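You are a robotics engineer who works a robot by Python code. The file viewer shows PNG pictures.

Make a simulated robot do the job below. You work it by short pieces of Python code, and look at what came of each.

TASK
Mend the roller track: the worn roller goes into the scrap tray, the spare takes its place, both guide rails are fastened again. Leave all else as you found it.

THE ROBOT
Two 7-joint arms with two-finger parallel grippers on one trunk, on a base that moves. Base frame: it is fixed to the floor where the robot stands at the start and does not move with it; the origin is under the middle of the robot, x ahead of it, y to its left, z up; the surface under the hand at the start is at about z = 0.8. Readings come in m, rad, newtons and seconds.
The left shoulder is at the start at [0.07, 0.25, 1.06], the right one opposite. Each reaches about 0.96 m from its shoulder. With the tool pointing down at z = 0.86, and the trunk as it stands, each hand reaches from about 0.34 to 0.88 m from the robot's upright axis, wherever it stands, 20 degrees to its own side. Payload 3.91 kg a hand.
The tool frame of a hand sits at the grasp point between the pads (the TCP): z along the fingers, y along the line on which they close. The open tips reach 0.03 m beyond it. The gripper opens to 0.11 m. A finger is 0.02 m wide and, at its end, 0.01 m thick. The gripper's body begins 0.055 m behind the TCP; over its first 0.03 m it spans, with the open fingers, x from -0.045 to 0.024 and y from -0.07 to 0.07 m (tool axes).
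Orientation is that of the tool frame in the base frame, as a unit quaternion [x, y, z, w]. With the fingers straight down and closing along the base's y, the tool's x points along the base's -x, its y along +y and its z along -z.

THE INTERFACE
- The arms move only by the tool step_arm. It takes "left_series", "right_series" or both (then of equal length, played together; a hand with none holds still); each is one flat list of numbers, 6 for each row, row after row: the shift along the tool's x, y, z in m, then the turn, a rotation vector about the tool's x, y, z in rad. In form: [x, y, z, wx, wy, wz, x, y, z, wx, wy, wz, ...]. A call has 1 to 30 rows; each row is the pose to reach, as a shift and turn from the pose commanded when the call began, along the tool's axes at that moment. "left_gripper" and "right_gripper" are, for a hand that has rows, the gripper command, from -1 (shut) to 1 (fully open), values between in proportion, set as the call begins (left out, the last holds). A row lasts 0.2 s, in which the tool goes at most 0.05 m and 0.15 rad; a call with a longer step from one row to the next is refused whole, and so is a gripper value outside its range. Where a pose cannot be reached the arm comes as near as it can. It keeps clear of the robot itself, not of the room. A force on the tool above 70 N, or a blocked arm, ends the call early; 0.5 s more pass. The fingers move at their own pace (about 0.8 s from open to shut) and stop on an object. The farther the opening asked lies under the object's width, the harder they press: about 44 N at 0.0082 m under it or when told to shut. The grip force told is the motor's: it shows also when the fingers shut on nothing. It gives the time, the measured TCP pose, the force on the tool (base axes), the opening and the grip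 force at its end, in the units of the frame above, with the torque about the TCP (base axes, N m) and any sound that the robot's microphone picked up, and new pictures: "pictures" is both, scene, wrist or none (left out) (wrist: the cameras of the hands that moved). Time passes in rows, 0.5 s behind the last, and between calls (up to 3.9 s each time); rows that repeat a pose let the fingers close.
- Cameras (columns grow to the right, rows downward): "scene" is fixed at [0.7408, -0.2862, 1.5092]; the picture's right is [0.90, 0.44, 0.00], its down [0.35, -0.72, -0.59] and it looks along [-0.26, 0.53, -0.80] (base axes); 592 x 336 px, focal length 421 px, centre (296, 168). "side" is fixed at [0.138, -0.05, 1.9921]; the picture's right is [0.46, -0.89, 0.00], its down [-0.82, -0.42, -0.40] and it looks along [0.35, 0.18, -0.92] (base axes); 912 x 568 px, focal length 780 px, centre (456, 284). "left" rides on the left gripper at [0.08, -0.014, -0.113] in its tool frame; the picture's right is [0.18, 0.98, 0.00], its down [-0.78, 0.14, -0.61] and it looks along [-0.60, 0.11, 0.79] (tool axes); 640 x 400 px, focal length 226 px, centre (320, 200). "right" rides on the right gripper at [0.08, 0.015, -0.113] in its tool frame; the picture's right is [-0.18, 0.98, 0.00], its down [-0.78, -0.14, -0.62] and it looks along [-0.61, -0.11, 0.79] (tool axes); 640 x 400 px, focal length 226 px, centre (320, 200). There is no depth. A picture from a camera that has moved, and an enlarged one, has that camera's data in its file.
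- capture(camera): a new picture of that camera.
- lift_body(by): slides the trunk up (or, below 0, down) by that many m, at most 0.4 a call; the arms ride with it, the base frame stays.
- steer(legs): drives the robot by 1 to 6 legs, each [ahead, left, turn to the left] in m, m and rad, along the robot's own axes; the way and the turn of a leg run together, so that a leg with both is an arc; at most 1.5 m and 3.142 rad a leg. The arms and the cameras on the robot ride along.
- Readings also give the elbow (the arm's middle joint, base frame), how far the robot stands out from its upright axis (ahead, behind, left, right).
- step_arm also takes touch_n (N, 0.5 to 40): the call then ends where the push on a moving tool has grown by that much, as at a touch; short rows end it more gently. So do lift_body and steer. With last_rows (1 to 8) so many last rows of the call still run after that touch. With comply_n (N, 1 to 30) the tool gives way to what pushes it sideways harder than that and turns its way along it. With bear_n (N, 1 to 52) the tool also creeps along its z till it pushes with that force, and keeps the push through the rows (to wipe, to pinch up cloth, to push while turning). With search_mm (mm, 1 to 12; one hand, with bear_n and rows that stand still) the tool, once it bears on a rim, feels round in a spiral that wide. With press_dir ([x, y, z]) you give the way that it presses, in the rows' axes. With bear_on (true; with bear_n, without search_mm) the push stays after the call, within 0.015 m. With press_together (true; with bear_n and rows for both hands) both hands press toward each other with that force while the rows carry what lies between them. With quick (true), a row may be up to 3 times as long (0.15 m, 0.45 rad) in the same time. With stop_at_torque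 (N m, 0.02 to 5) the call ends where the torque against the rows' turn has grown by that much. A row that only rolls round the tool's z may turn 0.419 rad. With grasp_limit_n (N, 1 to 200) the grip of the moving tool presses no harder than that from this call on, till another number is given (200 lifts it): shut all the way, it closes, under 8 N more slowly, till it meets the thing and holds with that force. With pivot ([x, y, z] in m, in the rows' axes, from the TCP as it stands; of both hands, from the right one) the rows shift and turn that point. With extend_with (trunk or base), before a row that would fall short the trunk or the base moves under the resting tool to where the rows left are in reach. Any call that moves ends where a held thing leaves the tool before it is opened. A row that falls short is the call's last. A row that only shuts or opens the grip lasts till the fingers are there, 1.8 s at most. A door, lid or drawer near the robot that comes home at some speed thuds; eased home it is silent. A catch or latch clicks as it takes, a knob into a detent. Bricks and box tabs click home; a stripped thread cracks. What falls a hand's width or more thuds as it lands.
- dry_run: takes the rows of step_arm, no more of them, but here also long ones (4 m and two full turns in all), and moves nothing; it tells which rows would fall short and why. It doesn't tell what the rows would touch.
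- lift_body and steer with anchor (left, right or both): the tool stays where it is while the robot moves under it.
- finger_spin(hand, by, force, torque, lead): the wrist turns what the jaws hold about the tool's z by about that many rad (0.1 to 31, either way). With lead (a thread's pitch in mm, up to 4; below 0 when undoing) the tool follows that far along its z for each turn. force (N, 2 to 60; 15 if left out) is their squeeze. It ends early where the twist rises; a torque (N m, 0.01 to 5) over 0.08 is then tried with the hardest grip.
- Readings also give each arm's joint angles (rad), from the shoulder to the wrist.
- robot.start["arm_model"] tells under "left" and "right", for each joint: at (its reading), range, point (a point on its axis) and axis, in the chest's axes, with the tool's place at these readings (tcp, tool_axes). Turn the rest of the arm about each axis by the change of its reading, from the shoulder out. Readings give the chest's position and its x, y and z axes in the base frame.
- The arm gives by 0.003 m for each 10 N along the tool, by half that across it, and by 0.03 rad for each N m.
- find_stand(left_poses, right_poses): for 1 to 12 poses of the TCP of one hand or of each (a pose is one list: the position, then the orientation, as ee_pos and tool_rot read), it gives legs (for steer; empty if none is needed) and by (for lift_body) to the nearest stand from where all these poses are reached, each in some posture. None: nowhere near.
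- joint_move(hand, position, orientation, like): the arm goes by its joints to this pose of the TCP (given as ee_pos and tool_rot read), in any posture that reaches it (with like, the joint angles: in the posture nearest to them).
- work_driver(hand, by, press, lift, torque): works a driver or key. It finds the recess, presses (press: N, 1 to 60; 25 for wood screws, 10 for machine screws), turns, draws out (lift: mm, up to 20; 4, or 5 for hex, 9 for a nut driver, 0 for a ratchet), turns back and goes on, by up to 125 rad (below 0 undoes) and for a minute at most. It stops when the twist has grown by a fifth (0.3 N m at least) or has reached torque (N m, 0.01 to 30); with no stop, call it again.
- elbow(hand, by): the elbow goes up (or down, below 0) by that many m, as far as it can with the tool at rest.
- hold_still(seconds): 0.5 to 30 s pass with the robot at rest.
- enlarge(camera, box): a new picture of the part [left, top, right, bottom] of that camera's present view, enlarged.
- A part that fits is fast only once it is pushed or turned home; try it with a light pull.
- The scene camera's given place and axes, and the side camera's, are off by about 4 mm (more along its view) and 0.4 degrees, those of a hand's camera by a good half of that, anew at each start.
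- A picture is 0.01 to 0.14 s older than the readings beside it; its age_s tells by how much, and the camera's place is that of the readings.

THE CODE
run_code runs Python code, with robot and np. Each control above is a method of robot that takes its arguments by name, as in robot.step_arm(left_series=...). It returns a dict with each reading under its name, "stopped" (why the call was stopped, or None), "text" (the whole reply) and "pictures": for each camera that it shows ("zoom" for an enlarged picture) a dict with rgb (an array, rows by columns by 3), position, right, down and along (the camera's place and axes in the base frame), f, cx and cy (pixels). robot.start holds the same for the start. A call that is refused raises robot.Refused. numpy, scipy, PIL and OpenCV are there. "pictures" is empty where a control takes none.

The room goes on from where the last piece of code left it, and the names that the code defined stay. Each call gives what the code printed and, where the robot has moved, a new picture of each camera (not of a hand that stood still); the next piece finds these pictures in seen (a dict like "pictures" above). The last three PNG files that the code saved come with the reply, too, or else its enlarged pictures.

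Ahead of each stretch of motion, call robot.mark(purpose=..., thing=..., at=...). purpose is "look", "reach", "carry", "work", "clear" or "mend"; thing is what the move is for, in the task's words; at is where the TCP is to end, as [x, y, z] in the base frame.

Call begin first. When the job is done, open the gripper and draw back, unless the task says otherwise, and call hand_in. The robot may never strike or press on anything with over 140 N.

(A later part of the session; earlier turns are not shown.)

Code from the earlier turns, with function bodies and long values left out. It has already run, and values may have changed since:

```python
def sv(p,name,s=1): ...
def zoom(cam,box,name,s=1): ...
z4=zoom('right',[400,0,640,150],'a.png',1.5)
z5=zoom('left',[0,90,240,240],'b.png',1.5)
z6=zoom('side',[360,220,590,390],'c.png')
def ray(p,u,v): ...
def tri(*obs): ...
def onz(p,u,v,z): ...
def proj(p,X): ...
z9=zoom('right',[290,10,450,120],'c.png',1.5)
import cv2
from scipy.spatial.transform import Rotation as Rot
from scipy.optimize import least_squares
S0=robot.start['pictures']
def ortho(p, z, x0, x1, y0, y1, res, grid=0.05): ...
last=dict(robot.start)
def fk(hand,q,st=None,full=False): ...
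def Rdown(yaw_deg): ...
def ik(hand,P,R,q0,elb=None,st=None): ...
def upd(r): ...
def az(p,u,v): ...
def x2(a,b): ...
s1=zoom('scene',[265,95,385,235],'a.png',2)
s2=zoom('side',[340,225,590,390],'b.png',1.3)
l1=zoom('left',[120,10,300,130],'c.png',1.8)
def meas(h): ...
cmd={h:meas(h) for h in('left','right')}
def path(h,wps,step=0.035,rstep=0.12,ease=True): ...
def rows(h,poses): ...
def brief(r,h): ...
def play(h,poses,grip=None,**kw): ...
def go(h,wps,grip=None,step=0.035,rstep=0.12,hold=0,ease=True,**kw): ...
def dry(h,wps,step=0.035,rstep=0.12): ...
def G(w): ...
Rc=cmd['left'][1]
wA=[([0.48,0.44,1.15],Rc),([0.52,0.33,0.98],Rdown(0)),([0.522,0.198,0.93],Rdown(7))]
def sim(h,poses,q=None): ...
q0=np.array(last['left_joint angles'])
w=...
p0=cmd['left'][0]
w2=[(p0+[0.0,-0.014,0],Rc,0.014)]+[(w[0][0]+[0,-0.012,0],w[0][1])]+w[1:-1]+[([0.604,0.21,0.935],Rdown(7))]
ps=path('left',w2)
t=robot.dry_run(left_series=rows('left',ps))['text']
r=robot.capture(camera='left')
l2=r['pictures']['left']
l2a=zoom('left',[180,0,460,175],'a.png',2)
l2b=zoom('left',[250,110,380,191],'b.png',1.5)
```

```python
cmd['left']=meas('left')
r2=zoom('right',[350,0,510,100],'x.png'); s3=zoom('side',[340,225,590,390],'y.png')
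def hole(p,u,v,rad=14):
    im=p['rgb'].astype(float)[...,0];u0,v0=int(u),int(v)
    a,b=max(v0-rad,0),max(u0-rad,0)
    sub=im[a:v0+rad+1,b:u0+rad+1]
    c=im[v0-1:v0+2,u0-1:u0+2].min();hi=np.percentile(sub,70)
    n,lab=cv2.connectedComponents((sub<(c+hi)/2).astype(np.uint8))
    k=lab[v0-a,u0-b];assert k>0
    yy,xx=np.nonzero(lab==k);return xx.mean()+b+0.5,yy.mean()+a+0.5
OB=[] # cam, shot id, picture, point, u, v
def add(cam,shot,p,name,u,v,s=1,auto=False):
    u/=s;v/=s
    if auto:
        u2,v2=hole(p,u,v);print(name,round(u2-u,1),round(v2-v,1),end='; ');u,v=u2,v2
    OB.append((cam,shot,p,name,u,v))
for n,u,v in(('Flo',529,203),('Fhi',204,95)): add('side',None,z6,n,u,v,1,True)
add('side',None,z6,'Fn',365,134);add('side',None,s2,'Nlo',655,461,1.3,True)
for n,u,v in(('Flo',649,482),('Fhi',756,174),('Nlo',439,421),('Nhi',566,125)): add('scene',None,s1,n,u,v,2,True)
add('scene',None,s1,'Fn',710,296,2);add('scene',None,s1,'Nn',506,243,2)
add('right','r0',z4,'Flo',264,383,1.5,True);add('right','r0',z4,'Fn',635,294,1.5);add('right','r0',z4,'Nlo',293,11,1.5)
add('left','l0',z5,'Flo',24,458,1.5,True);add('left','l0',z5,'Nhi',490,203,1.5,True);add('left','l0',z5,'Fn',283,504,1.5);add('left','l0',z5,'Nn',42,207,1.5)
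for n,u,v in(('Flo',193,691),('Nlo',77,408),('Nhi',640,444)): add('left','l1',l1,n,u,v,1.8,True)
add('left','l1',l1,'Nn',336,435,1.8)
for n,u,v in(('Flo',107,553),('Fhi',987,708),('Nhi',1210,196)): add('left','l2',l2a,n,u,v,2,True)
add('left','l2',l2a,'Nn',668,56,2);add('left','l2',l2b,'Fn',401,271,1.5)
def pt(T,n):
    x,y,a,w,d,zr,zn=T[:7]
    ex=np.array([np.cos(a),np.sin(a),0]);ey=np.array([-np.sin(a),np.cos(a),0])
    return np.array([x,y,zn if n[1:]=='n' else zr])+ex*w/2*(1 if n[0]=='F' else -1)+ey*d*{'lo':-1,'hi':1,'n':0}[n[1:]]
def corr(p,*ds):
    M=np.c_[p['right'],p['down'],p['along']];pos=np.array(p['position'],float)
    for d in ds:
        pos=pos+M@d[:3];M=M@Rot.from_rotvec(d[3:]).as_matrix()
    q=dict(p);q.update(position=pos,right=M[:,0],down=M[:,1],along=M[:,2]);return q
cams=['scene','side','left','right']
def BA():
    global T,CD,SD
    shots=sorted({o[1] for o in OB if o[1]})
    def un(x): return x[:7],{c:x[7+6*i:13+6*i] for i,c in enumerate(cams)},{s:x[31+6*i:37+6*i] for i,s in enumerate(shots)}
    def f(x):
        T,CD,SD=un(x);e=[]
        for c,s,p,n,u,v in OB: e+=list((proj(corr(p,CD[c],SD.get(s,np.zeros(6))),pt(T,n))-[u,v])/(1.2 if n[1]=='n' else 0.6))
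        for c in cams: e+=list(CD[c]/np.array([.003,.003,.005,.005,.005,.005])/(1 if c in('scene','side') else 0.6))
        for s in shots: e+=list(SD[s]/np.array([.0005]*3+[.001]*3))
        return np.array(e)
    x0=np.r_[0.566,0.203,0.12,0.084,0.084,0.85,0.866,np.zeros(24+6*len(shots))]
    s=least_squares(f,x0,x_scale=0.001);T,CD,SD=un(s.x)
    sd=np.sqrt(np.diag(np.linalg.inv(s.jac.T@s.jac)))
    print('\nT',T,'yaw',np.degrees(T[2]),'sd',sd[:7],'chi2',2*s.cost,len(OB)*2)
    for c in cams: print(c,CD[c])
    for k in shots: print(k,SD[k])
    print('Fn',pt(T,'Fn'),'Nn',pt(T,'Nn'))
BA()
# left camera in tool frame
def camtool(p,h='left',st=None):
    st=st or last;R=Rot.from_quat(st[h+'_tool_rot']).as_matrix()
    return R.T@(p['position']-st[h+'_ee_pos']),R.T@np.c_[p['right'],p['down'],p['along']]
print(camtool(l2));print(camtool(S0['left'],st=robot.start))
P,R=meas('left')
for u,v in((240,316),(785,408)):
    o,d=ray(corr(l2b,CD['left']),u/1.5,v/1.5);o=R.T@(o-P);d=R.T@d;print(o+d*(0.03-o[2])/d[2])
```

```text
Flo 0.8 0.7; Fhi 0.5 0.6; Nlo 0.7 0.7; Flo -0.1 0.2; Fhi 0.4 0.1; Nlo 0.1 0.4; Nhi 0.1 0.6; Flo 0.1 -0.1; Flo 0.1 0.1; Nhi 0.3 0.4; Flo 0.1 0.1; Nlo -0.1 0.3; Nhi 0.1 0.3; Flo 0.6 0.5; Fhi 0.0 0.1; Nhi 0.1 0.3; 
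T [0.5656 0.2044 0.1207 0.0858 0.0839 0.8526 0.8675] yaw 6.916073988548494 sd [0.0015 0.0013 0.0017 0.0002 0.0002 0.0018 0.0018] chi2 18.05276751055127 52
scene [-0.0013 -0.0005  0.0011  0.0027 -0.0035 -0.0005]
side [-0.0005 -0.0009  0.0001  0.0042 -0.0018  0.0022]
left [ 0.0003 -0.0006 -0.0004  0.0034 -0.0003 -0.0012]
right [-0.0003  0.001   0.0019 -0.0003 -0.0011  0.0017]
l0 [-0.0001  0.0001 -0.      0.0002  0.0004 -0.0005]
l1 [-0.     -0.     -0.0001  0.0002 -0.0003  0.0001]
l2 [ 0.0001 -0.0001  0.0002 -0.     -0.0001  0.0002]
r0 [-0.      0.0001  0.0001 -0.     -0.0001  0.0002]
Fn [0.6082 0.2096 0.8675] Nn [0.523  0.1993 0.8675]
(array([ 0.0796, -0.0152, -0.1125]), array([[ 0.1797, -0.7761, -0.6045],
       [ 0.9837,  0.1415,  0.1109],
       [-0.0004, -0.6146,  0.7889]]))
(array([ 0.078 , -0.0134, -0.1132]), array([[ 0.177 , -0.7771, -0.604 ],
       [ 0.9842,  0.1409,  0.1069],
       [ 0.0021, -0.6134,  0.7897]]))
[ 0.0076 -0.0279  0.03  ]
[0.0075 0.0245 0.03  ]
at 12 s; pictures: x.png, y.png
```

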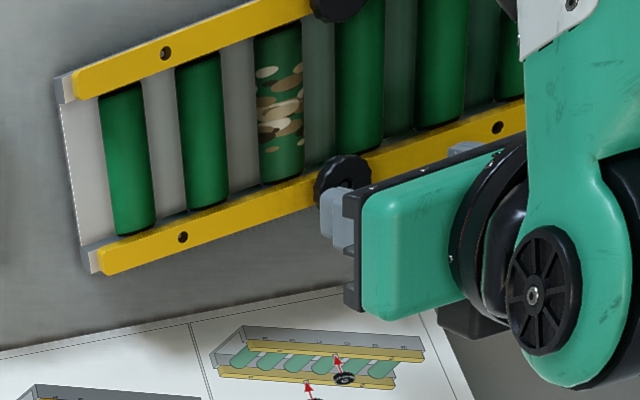

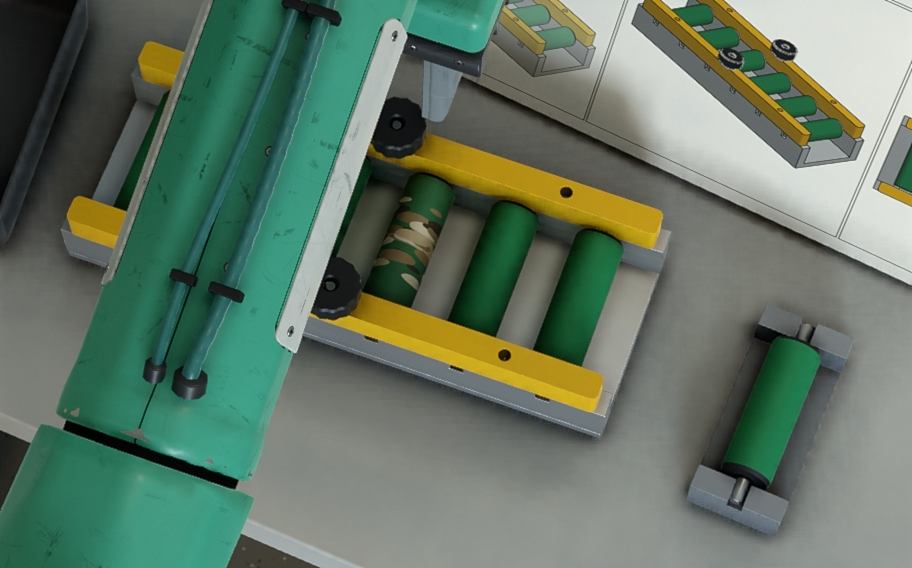

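```python
PAIRS=[camtool(l2),camtool(S0['left'],st=robot.start)]
tg=[0.6082,0.2100,0.904]
for yaw in(-83,97): dry('left',[(tg,Rdown(yaw))])
ps=path('left',[(tg,Rdown(-83))],rstep=0.14)
if 'every row' in robot.dry_run(left_series=rows('left',ps))['text']:
    robot.mark(purpose='reach',thing='far thumb nut',at=tg)
    r=play('left',ps,grip=G(0.046));print(r['left_joint angles'])
    l3=zoom('left',[250,115,380,196],'b.png',1.5);l3a=zoom('left',[200,0,440,150],'a.png',1.5);PAIRS.append(camtool(l3));print(PAIRS[-1])
```

```text
15 every row is in reach
15 every row is in reach
t 14.8 left [0.608  0.2115 0.9041] cmd [0.6082 0.21   0.904 ] yaw -83.19 z [0.0013 0.0015] F [-0.2, 0.3, 0.3] T [0.0, 0.0, -0.01] gap 0.0454 g 0.1 elb [0.2477, 0.2849, 1.0274]
    left joints allow a turn about the tool's z of: [2.269, -1.396]
    stops so far: 1, the hardest at 84 N
[0.407, 0.103, -0.225, 1.435, 0.185, -1.803, -1.236]
(array([ 0.0787, -0.015 , -0.1115]), array([[ 0.1812, -0.7764, -0.6037],
       [ 0.9834,  0.1417,  0.113 ],
       [-0.0021, -0.6142,  0.7892]]))
at 15 s; pictures: scene, left, side, b.png, a.png
```

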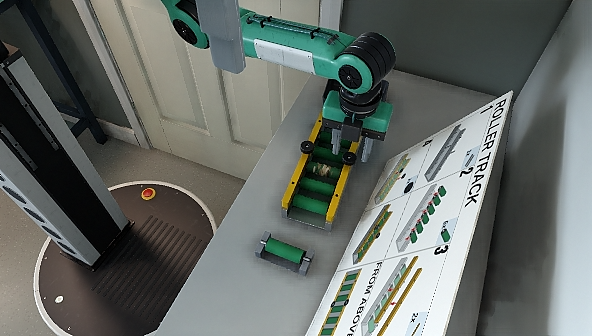

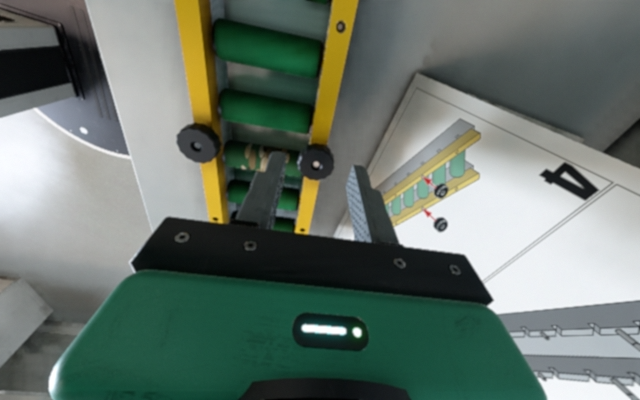

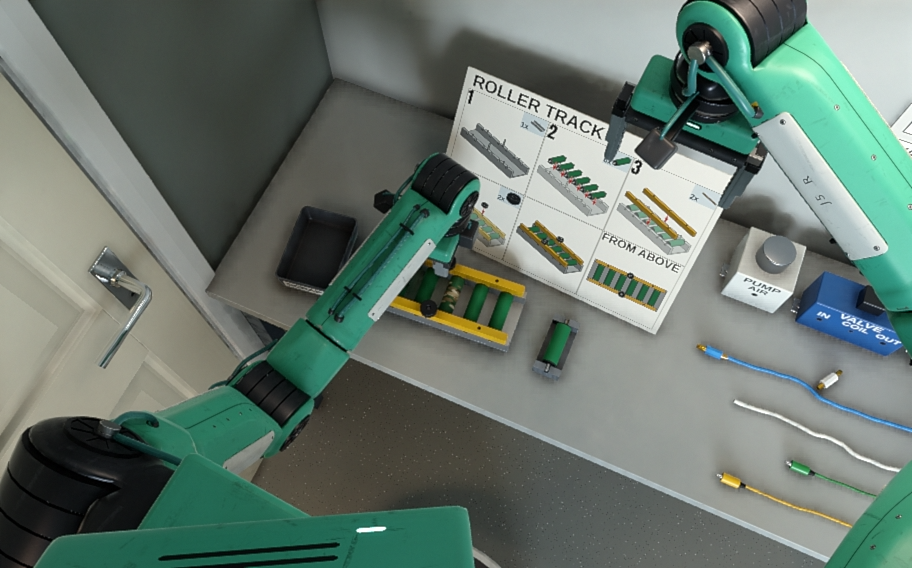

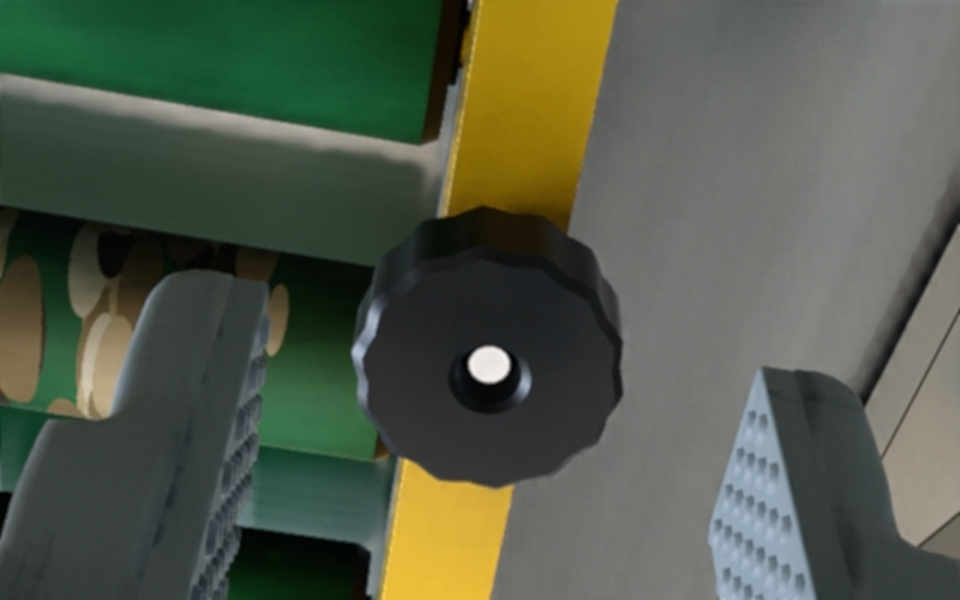

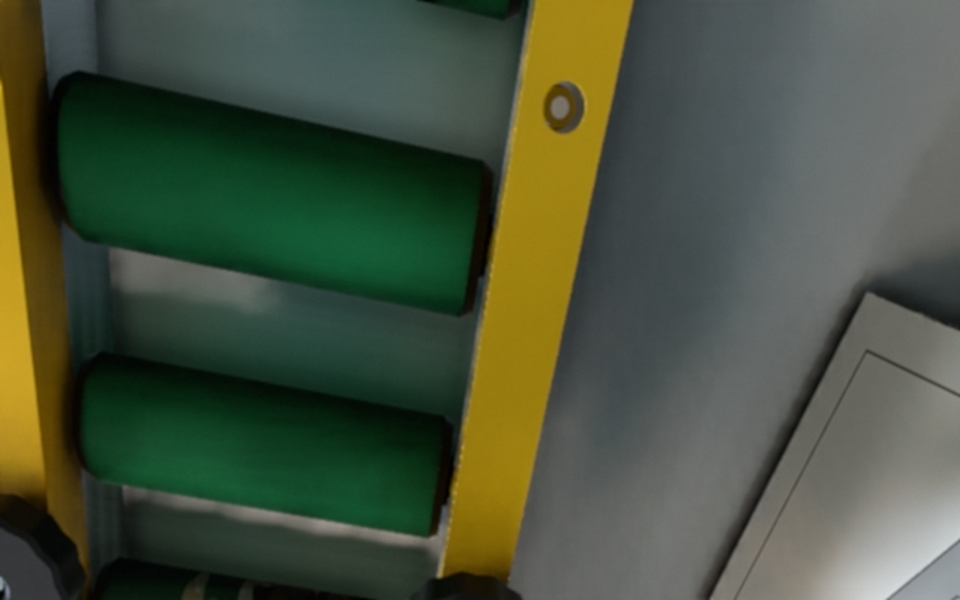

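```python
l3c=zoom('left',[165,120,357,240],'a.png',2)
s4=zoom('scene',[320,130,384,178],'b.png',2)
```

```text
at 15 s; pictures: a.png, b.png
```

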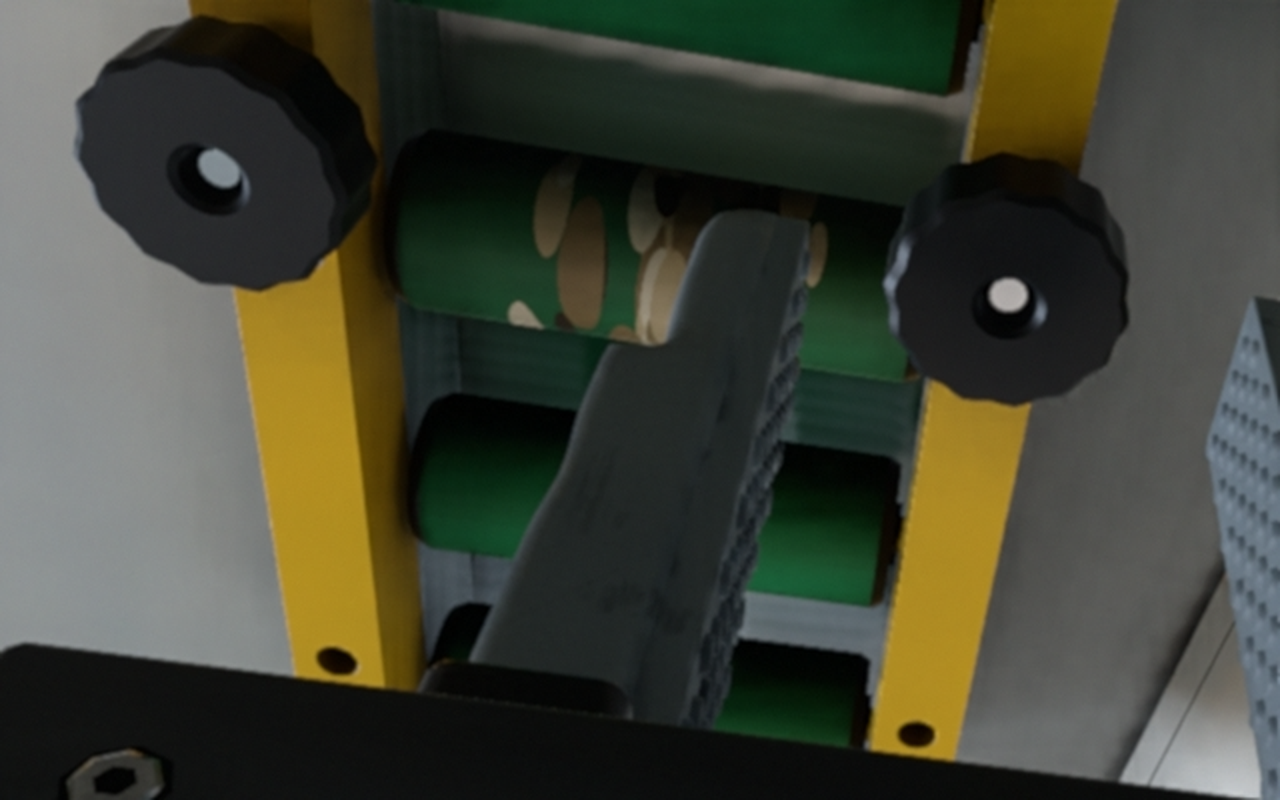

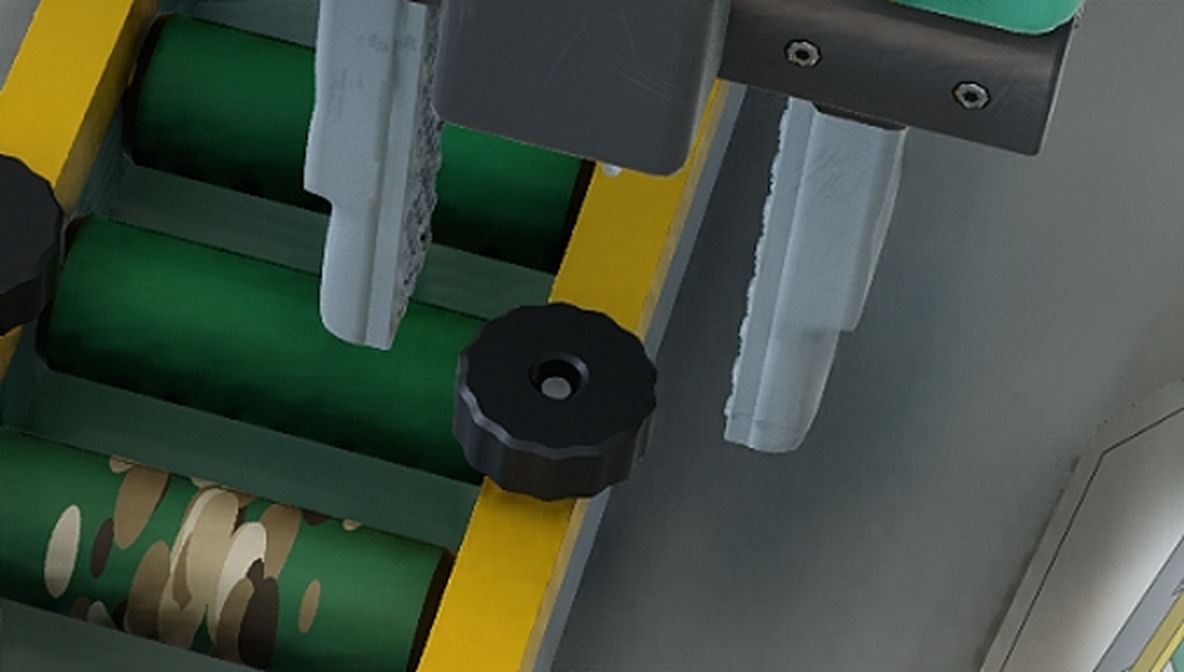

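```python
add('left','l3',l3,'Fn',489,377,1.5);add('left','l3',l3a,'Fhi',564,107,1.5)
add('left','l3',l3c,'Nn',208,178,2);add('left','l3',l3c,'Nlo',337,661,2,True);add('left','l3',l3c,'Flo',916,734,2,True)
for n,u,v in(('Nlo',165,53),('Flo',182,237),('Fhi',497,127)): add('right','r2',r2,n,u+.3,v+.3)
XP={'left':np.array([0.0796,-0.0142,-0.1128])}
XR={'left':Rot.from_matrix([p[1] for p in PAIRS]).mean().as_matrix()}
def toolof(p,h='left'):
    M=np.c_[p['right'],p['down'],p['along']];R=Rot.from_matrix(M).as_matrix()@XR[h].T
    return p['position']-R@XP[h],R
FO=[('left',l2b,'l2',l2b,0.0504,1,-1,240/1.5,316/1.5),('left',l2b,'l2',l2b,0.0504,1,1,785/1.5,408/1.5),
    ('left',l3,'l3',l3,0.0454,1,-1,268/1.5,281/1.5),('left',l3,'l3',l3,0.0454,1,1,762/1.5,367/1.5),
    ('scene',s4,'l3',l3,0.0454,-1,-1,391/2,348/2),('scene',s4,'l3',l3,0.0454,-1,1,725/2,438/2)]
def BA(verbose=True):
    global T,CD,SD
    shots=sorted({o[1] for o in OB if o[1]})
    def un(x): return x[:10],{c:x[10+6*i:16+6*i] for i,c in enumerate(cams)},{s:x[34+6*i:40+6*i] for i,s in enumerate(shots)}
    Z=np.zeros(6)
    def f(x):
        T,CD,SD=un(x);e=[]
        for c,s,p,n,u,v in OB: e+=list((proj(corr(p,SD.get(s,Z),CD[c]),pt(T,n))-[u,v])/(1.5 if n[1]=='n' else 0.6))
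        for c,p,s,hp,gap,sx,sy,u,v in FO:
            P,R=toolof(corr(hp,SD[s]));X=P+R@[sx*T[7],sy*(gap/2+T[8]),T[9]]
            e+=list((proj(corr(p,SD[s] if c=='left' else Z,CD[c]),X)-[u,v])/1.5)
        e+=[(T[7]-0.008)/0.002,(T[8]-0.0005)/0.001,(T[9]-0.03)/0.0005]
        for c in cams: e+=list(CD[c]/np.array([.003,.003,.005,.005,.005,.005])/(1 if c in('scene','side') else 0.6))
        for s in shots: e+=list(SD[s]/np.array([.0004]*3+[.001]*3))
        return np.array(e)
    x0=np.r_[0.566,0.203,0.12,0.084,0.084,0.85,0.866,0.008,0,0.03,np.zeros(24+6*len(shots))]
    s=least_squares(f,x0,x_scale=0.001);T,CD,SD=un(s.x)
    sd=np.sqrt(np.diag(np.linalg.inv(s.jac.T@s.jac)))
    print('\nT',T,'yaw',np.degrees(T[2]),'sd',sd[:10],'chi2',2*s.cost,len(OB)*2)
    if verbose:
        for c in cams: print(c,CD[c])
        for k in shots: print(k,SD[k])
    print('Fn',pt(T,'Fn'),'Nn',pt(T,'Nn'))
BA()
print(toolof(l3),toolof(corr(l3,SD['l3'])))
c3=corr(l3,SD['l3'],CD['left'])
print('nut dia',np.linalg.norm(onz(c3,351/1.5,353/1.5,T[6]-.001)-onz(c3,622/1.5,395/1.5,T[6]-.001)))
print('rail w',onz(c3,403/1.5,465/1.5,T[5]),onz(c3,512/1.5,490/1.5,T[5]))
cs=corr(s4,CD['scene'])
print('stud top',tri((c3,489/1.5,364/1.5),(cs,556/2,389/2),(corr(l2b,SD['l2'],CD['left']),404/1.5,259/1.5)))
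print('frame bottom corner',tri((corr(s1,CD['scene']),383/2,586/2),(corr(s2,CD['side']),781/1.3,568/1.3)))
print('frame top corner',tri((corr(s1,CD['scene']),382/2,545/2),(corr(s2,CD['side']),786/1.3,541/1.3),(corr(z9,SD['r0'],CD['right']),707/1.5,35/1.5)))
```

```text
Nlo -0.1 0.1; Flo 0.2 0.3; 
T [0.5643 0.2047 0.1214 0.0859 0.084  0.852  0.8669 0.0089 0.0011 0.0299] yaw 6.954629812882295 sd [0.0003 0.0003 0.0014 0.0002 0.0001 0.0011 0.0011 0.0006 0.0002 0.0005] chi2 30.84347896705226 68
scene [-0.0022 -0.0003  0.0014  0.0032 -0.0039 -0.001 ]
side [-0.0005 -0.0007 -0.0015  0.0035 -0.0024  0.0017]
left [ 0.0012 -0.0013 -0.0012  0.0039 -0.0003 -0.0015]
right [-0.0001 -0.0003  0.0009 -0.0023 -0.0034  0.0013]
l0 [-0.0001 -0.0002 -0.      0.0006  0.0005 -0.0001]
l1 [-0.     -0.0001 -0.0001  0.0003 -0.0004  0.0001]
l2 [-0.     -0.0003  0.0003  0.0001 -0.0001 -0.    ]
l3 [ 0.0004  0.0003 -0.0005 -0.0003  0.0002  0.0001]
r0 [ 0.0001 -0.0001 -0.0001  0.0003  0.0003  0.    ]
r2 [-0.0001  0.0001  0.0001 -0.0005 -0.0007  0.0001]
Fn [0.6069 0.2099 0.8669] Nn [0.5217 0.1995 0.8669]
(array([0.6077, 0.2106, 0.9028]), array([[-0.1205,  0.9927,  0.0032],
       [ 0.9927,  0.1205,  0.0019],
       [ 0.0015,  0.0034, -1.    ]])) (array([0.608 , 0.2108, 0.9034]), array([[-0.1205,  0.9927,  0.0035],
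       [ 0.9927,  0.1205,  0.0016],
       [ 0.0012,  0.0037, -1.    ]]))
nut dia 0.0279329554469269
rail w [0.603  0.1881 0.852 ] [0.6161 0.1885 0.852 ]
stud top (array([0.607, 0.21 , 0.864]), [0.0001, 0.0001, 0.0001])
frame bottom corner (array([0.5323, 0.0648, 0.8042]), [0.0005, 0.0005])
frame top corner (array([0.5322, 0.065 , 0.8347]), [0.0001, 0.0001, 0.0002])
at 15 s; pictures: none, as the robot has not moved
```

```python
def est(h='left',p=None):
    p=p or robot.capture(camera=h)['pictures'][h]
    a,Ra=toolof(p,h);b,Rb=meas(h)
    R=Rot.from_matrix([Ra,Rb]).mean().as_matrix()
    print('   est cam',a,'ee',b,'mean-cmd mm',((a+b)/2-cmd[h][0])*1000,'rot mrad',Rot.from_matrix(R@cmd[h][1].T).as_rotvec()*1000)
    return (a+b)/2,R
_,Re=est()
cmd['left']=(np.array([0.608,0.2109,0.9035]),Re)
FN=np.array([0.6069,0.2099]);NN=np.array([0.5217,0.1995]);YAW=6.95
robot.mark(purpose='reach',thing='far thumb nut',at=[*FN,0.885])
r=go('left',[([*FN,0.885],Rdown(-83))],grip=G(0.038),step=0.01);est()
robot.mark(purpose='work',thing='far thumb nut',at=[*FN,0.885])
r=play('left',[cmd['left']],grip=-1,grasp_limit_n=40)
l4=zoom('left',[250,115,380,196],'a.png',1.5);est(p=l4)
r=go('left',[([*FN,0.885],Rdown(-75))],rstep=0.05,stop_at_torque=0.8)
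l5=zoom('left',[250,115,380,196],'b.png',1.5)
s5=zoom('scene',[265,95,385,235],'c.png',2)
print(hole(s5,649/2,482/2),hole(s1,649/2,482/2))
```

```text
est cam [0.6077 0.2106 0.9028] ee [0.608  0.2115 0.9041] mean-cmd mm [-0.3743  1.0522 -0.5346] rot mrad [ 1.6983 -2.2808 -2.3715]
t 15.6 left [0.6058 0.2103 0.8853] cmd [0.6069 0.2099 0.885 ] yaw -82.62 z [0. 0.] F [-0.2, 0.4, -0.3] T [-0.01, 0.02, 0.02] gap 0.0374 g 0.0 elb [0.2418, 0.2849, 1.0272]
    left joints allow a turn about the tool's z of: [2.269, -1.396]
    stops so far: 1, the hardest at 84 N
   est cam [0.6073 0.2096 0.8856] ee [0.6058 0.2103 0.8853] mean-cmd mm [-0.363   0.0282  0.4273] rot mrad [-0.1261 -0.727   6.6535]
t 16.1 left [0.6061 0.2101 0.8851] cmd [0.6069 0.2099 0.885 ] yaw -82.62 z [0. 0.] F [0.2, 1.3, -0.4] T [0.0, -0.12, 0.0] gap 0.0256 g 44.1 elb [0.2418, 0.2849, 1.0272]
    left_mean force: [0.29, -0.14, 0.12]
    right_mean force: [-0.42, -0.13, -0.2]
    left joints allow a turn about the tool's z of: [2.269, -1.396]
    stops so far: 1, the hardest at 84 N
   est cam [0.6075 0.2092 0.8855] ee [0.6061 0.2101 0.8851] mean-cmd mm [-0.0777 -0.2297  0.2795] rot mrad [-0.1982 -0.5898  6.6632]
t 17.4 left [0.6061 0.2101 0.8852] cmd [0.6069 0.2099 0.885 ] yaw -74.89 z [ 0.0004 -0.0028] F [-0.4, 1.5, 0.1] T [0.01, 0.0, -0.05] gap 0.0256 g 44.0 elb [0.2411, 0.2724, 1.0287]
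    left joints allow a turn about the tool's z of: [2.269, -1.222]
    stops so far: 1, the hardest at 84 N
(np.float64(324.4142857142857), np.float64(241.18571428571428)) (np.float64(324.4142857142857), np.float64(241.18571428571428))
at 17 s; pictures: scene, left, side, a.png, b.png, c.png
```

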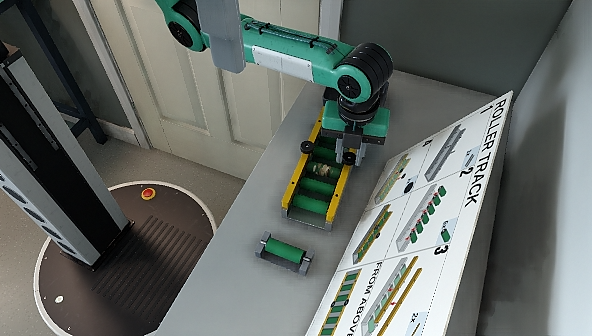

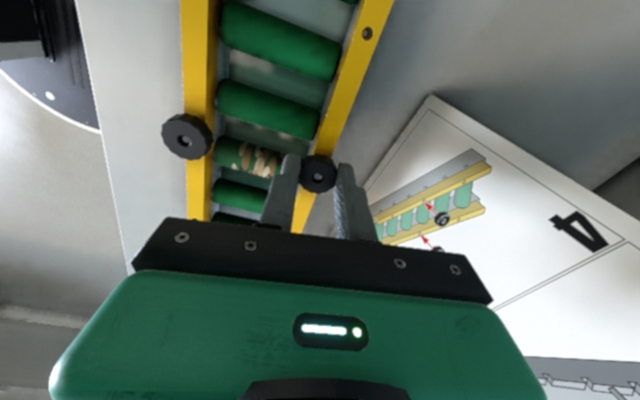

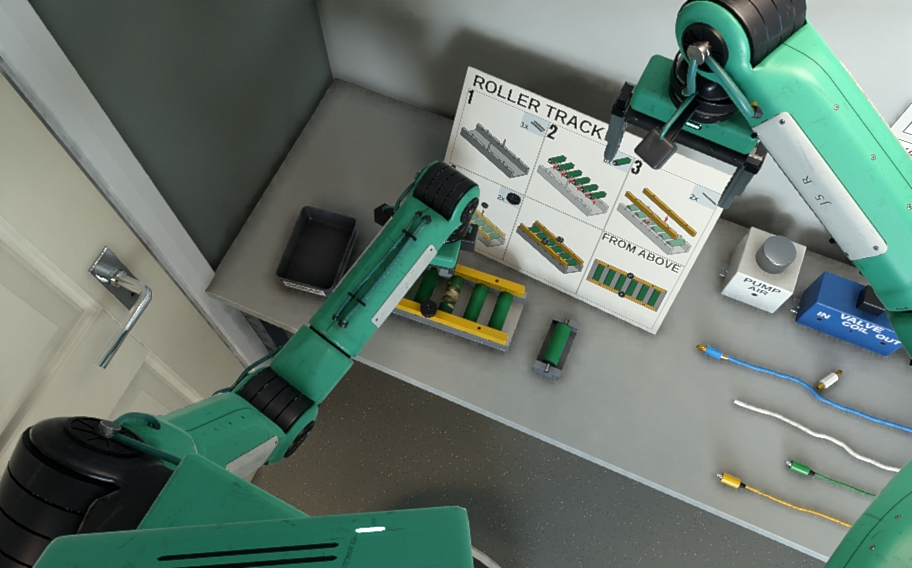

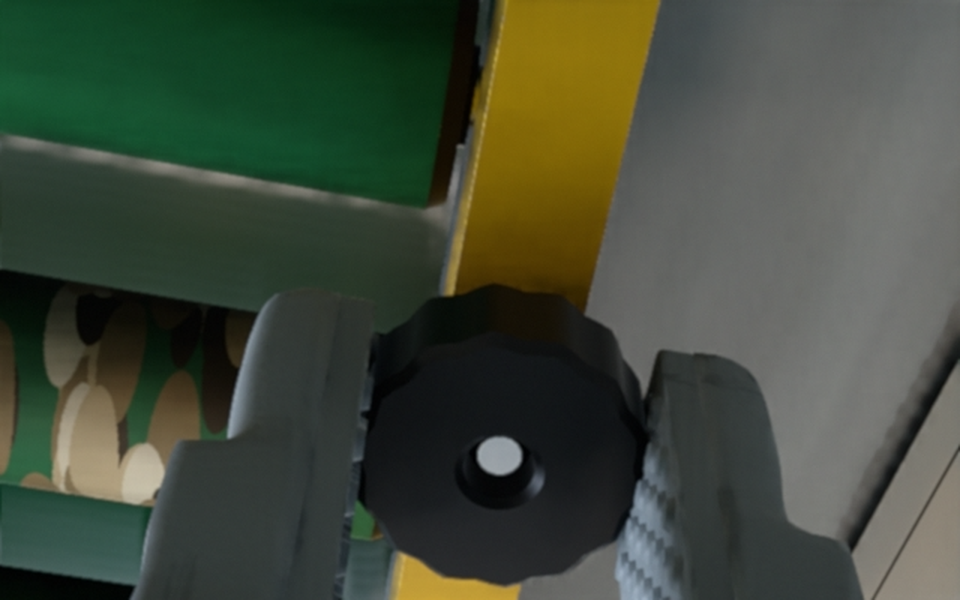

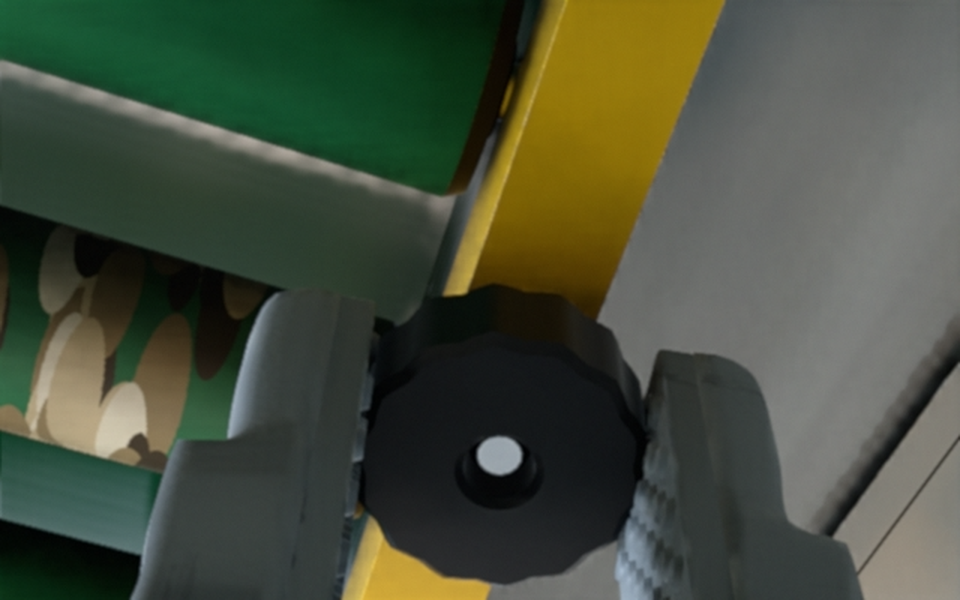

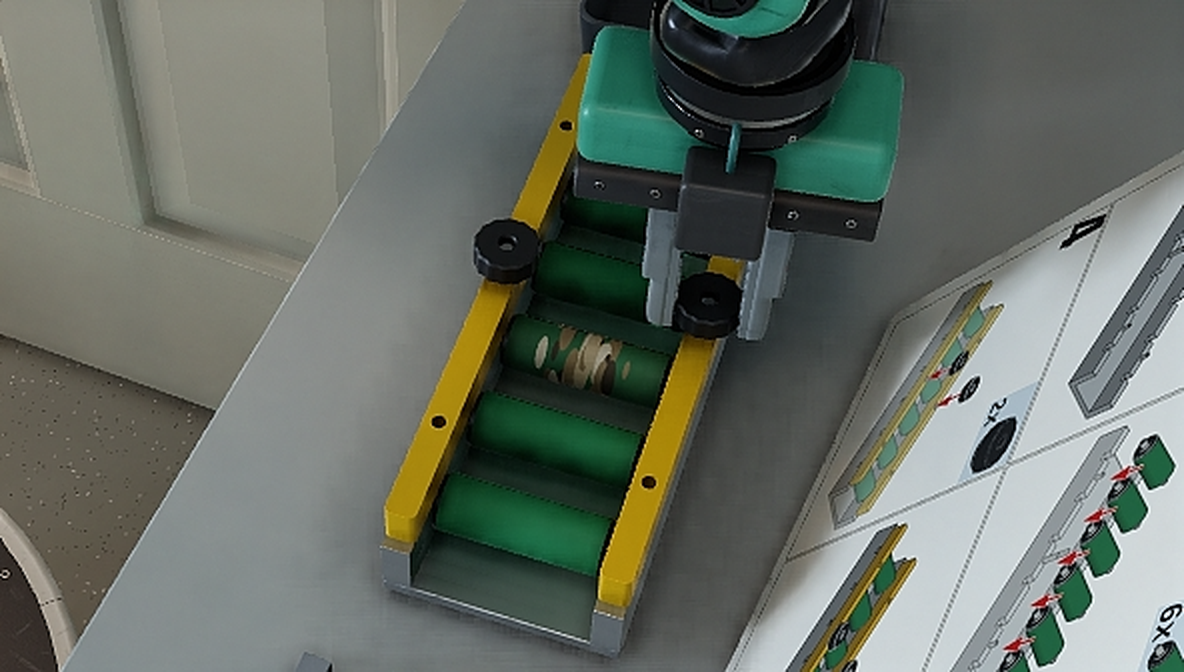

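```python
r=upd(robot.finger_spin(hand='left',by=-6.28,force=15,lead=-1.25));brief(r,'left');est()
l6=zoom('left',[250,115,380,196],'a.png',1.5)
s6=zoom('scene',[320,130,384,178],'b.png',2)
```

```text
t 40.9 left [0.6059 0.2127 0.8883] cmd [0.6069 0.2099 0.885 ] yaw -14.25 z [0.0002 0.002 ] F [-0.1, 0.4, 0.3] T [-0.01, 0.0, 0.0] gap 0.0412 g 0.1 elb [0.2356, 0.2497, 1.0224]
    left_mean force: [-0.25, 0.04, -1.58]
    right_mean force: [-0.18, 0.03, -0.23]
    stops so far: 1, the hardest at 84 N
    fingers rolled: -6.283
    strokes: 4
   est cam [0.6039 0.211  0.8876] ee [0.6059 0.2127 0.8883] mean-cmd mm [-1.9907  1.933   2.9401] rot mrad [   1.5947   -2.5747 1059.9449]
at 41 s; pictures: scene, left, side, a.png, b.png
```

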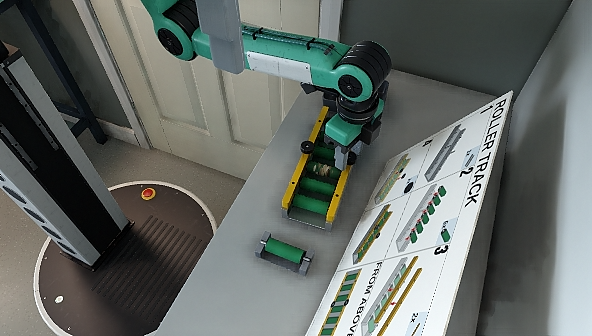

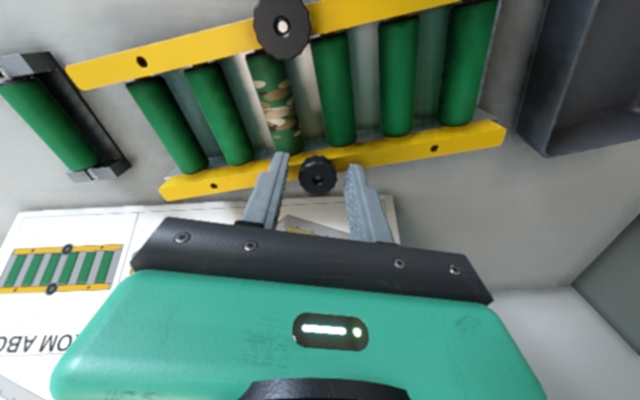

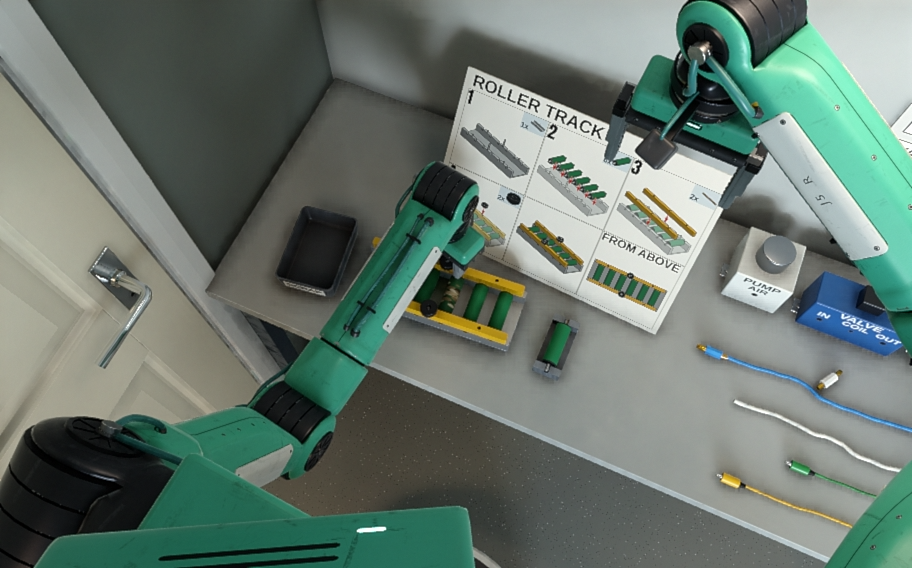

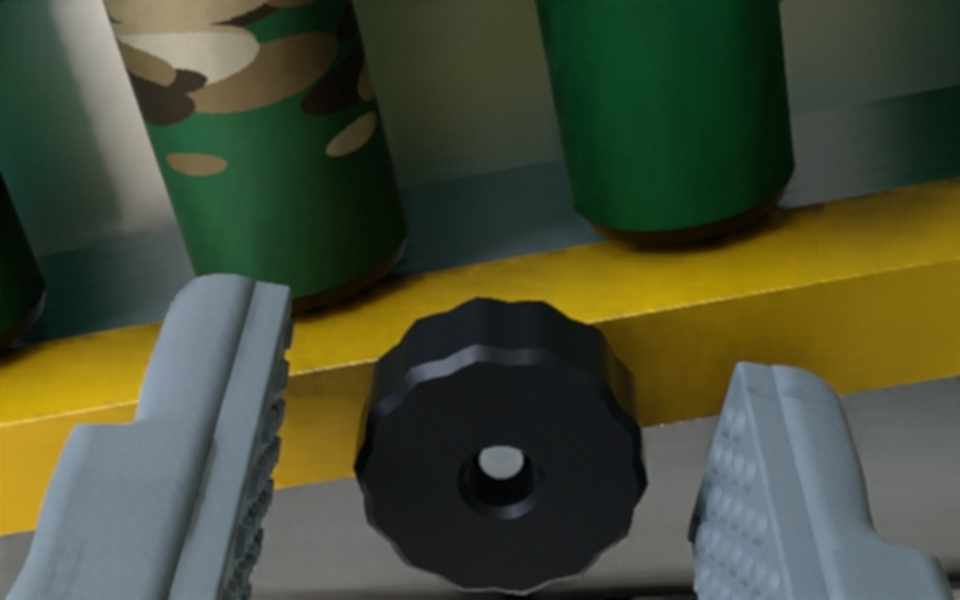

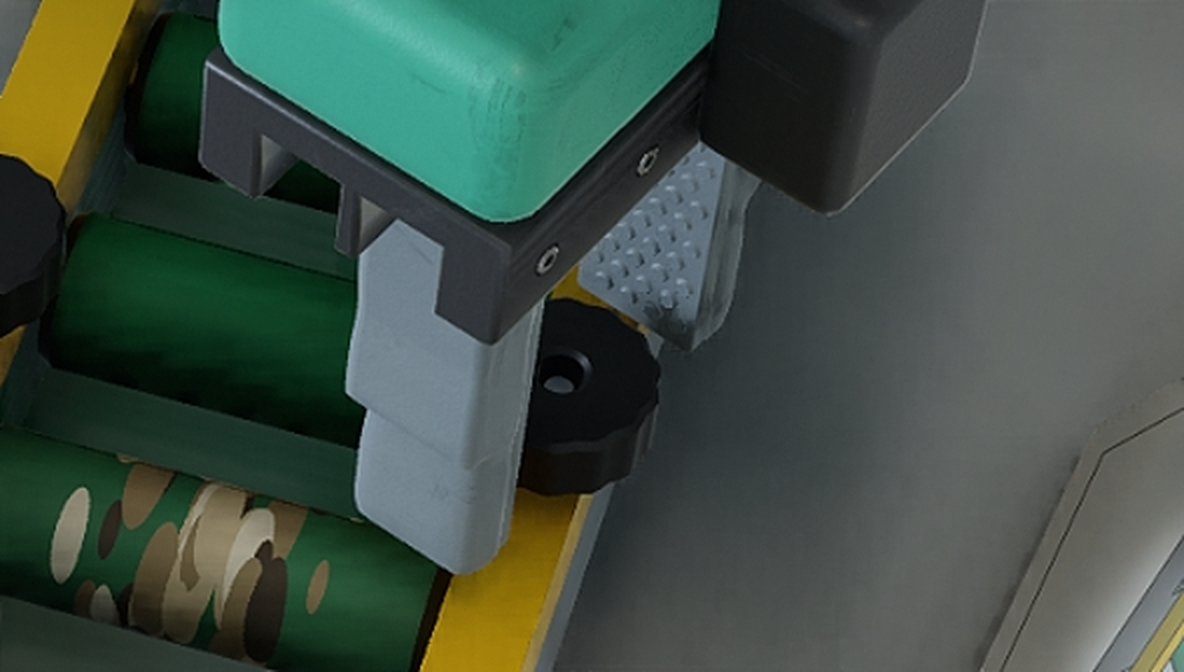

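```python
HP={'Flo':(649/2,482/2),'Fhi':(378,87),'Nlo':(439/2,421/2),'Nhi':(283,63)}
def frame():
    s=zoom('scene',[265,95,385,235],'/tmp/f.png');c=corr(s,CD['scene'])
    for n,(u,v) in HP.items():
        try: print(n,(onz(c,*hole(s,u,v,9),T[5])-onz(c,*hole(s1,u,v,9),T[5]))[:2]*1000,end='  ')
        except Exception as e: print(n,'hidden',end='  ')
    print();return s
s=frame();sv(s,'a.png',2)
c6=corr(l6,CD['left']);cs=corr(s6,CD['scene'])
print('nut top',tri((c6,499/1.5,482/1.5),(cs,562/2,372/2)))
print('before',tri((corr(l4,CD['left']),500/1.5,472/1.5),(cs,558/2,376/2)))
s7=zoom('side',[400,270,496,330],'b.png')
r3=zoom('right',[400,10,480,60],'c.png',1.5)
```

```text
Flo [0.5 0.3]  Fhi hidden  Nlo [0.3 0. ]  Nhi [0.  0.3]  
nut top (array([0.6071, 0.2107, 0.8668]), [0.0002, 0.0002])
before (array([0.6073, 0.2093, 0.8678]), [0.0001, 0.0001])
at 41 s; pictures: a.png, b.png, c.png
```

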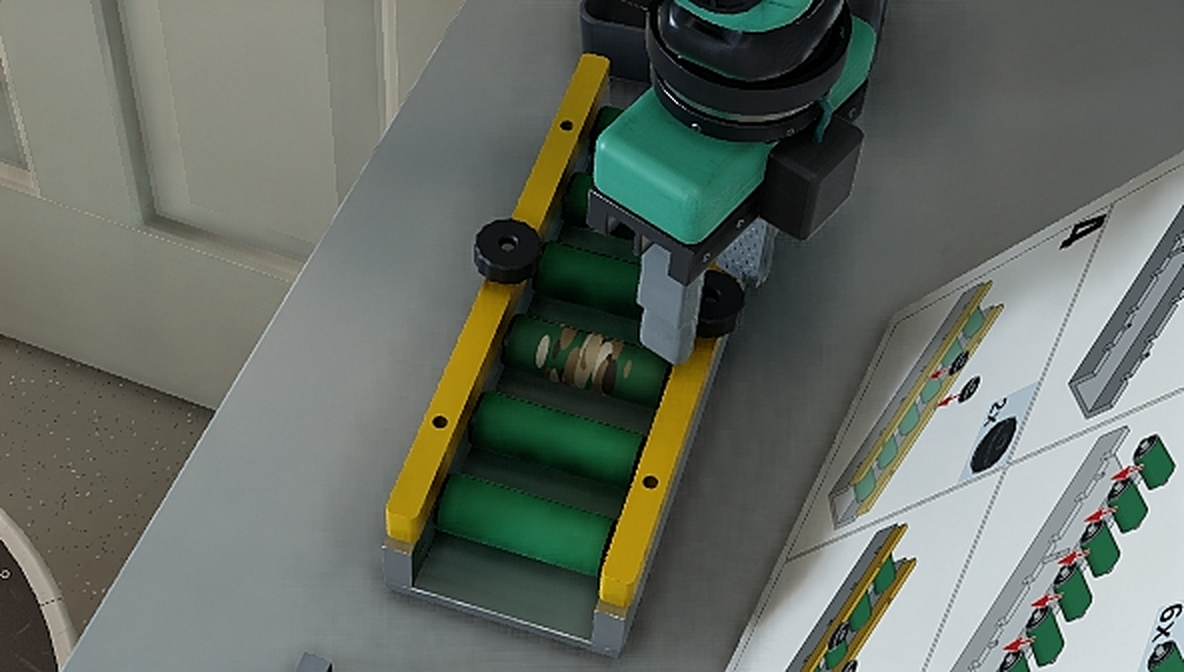

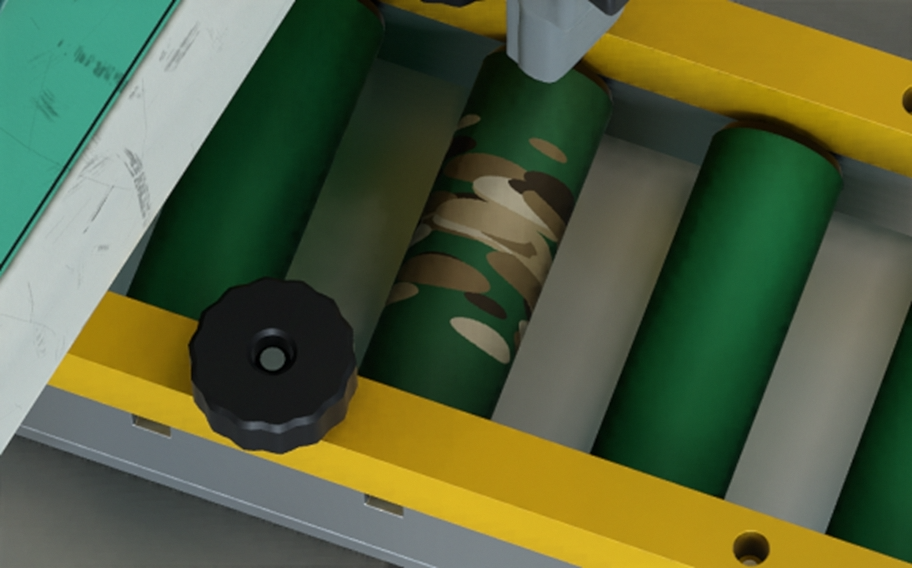

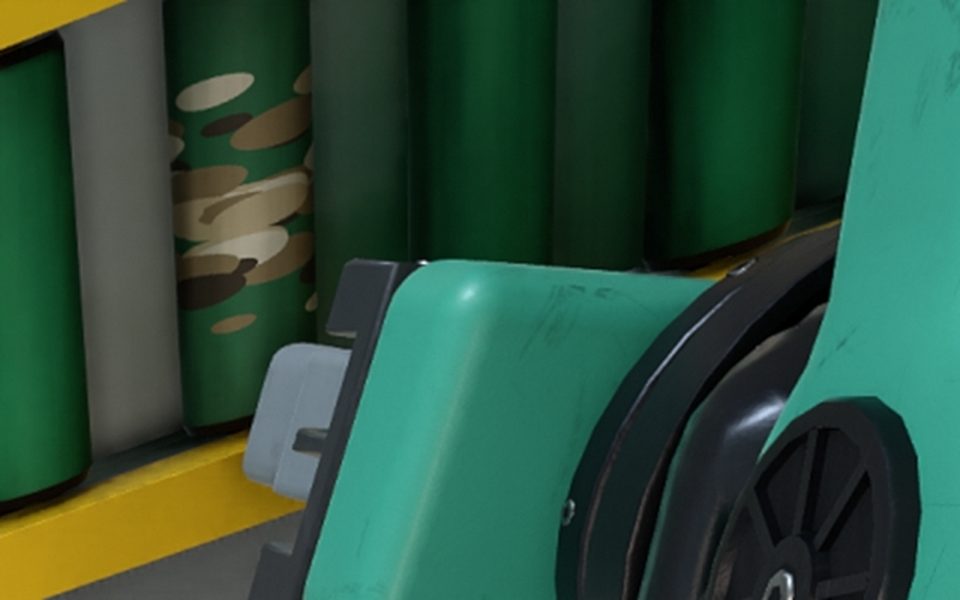

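```python
cmd['left']=est()
FN=FN+[0.0004,0.0002]
def yawof(R): return np.degrees(np.arctan2(-R[0,1],R[1,1]))
def roll(h,y0,y1,p1,pre=0,post=0,n=None):
    p0,R0=cmd[h];p1=np.array(p1,float)
    n=n or int(np.ceil(abs(y1-y0)/22.6))+1
    w=np.ones(n);w[0]=w[-1]=0.5;s=np.cumsum(w)/w.sum()
    return [(p0,R0)]*pre+[(p0+(p1-p0)*t,Rdown(y0+(y1-y0)*t)) for t in s]+[(p1,Rdown(y1))]*post
ps=roll('left',yawof(cmd['left'][1]),-192,[*FN,0.886])
print(robot.dry_run(left_series=rows('left',ps))['text'])
try:
    r=play('left',ps,grip=G(0.037));est();print(r['left_joint angles'])
    l7=zoom('left',[250,115,380,196],'a.png',1.5)
except robot.Refused as e: print(e)
```

```text
est cam [0.6039 0.211  0.8876] ee [0.6059 0.2127 0.8883] mean-cmd mm [-1.9907  1.933   2.9401] rot mrad [   1.5947   -2.5747 1059.9449]
every row is in reach
t 43.0 left [0.6072 0.2108 0.8861] cmd [0.6073 0.2101 0.886 ] yaw 167.71 z [0.0024 0.0038] F [0.0, -0.3, 0.4] T [-0.03, 0.01, -0.03] gap 0.0372 g 0.0 elb [0.2916, 0.4089, 1.0923]
    left joints allow a turn about the tool's z of: [0.349, -4.014]
    stops so far: 1, the hardest at 84 N
   est cam [0.6091 0.21   0.8861] ee [0.6072 0.2108 0.8861] mean-cmd mm [0.8585 0.2757 0.0977] rot mrad [ 4.5947 -2.5803 -5.4851]
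[0.611, 0.457, -0.826, 1.4, 0.723, -1.562, -2.74]
at 43 s; pictures: scene, left, side, a.png
```

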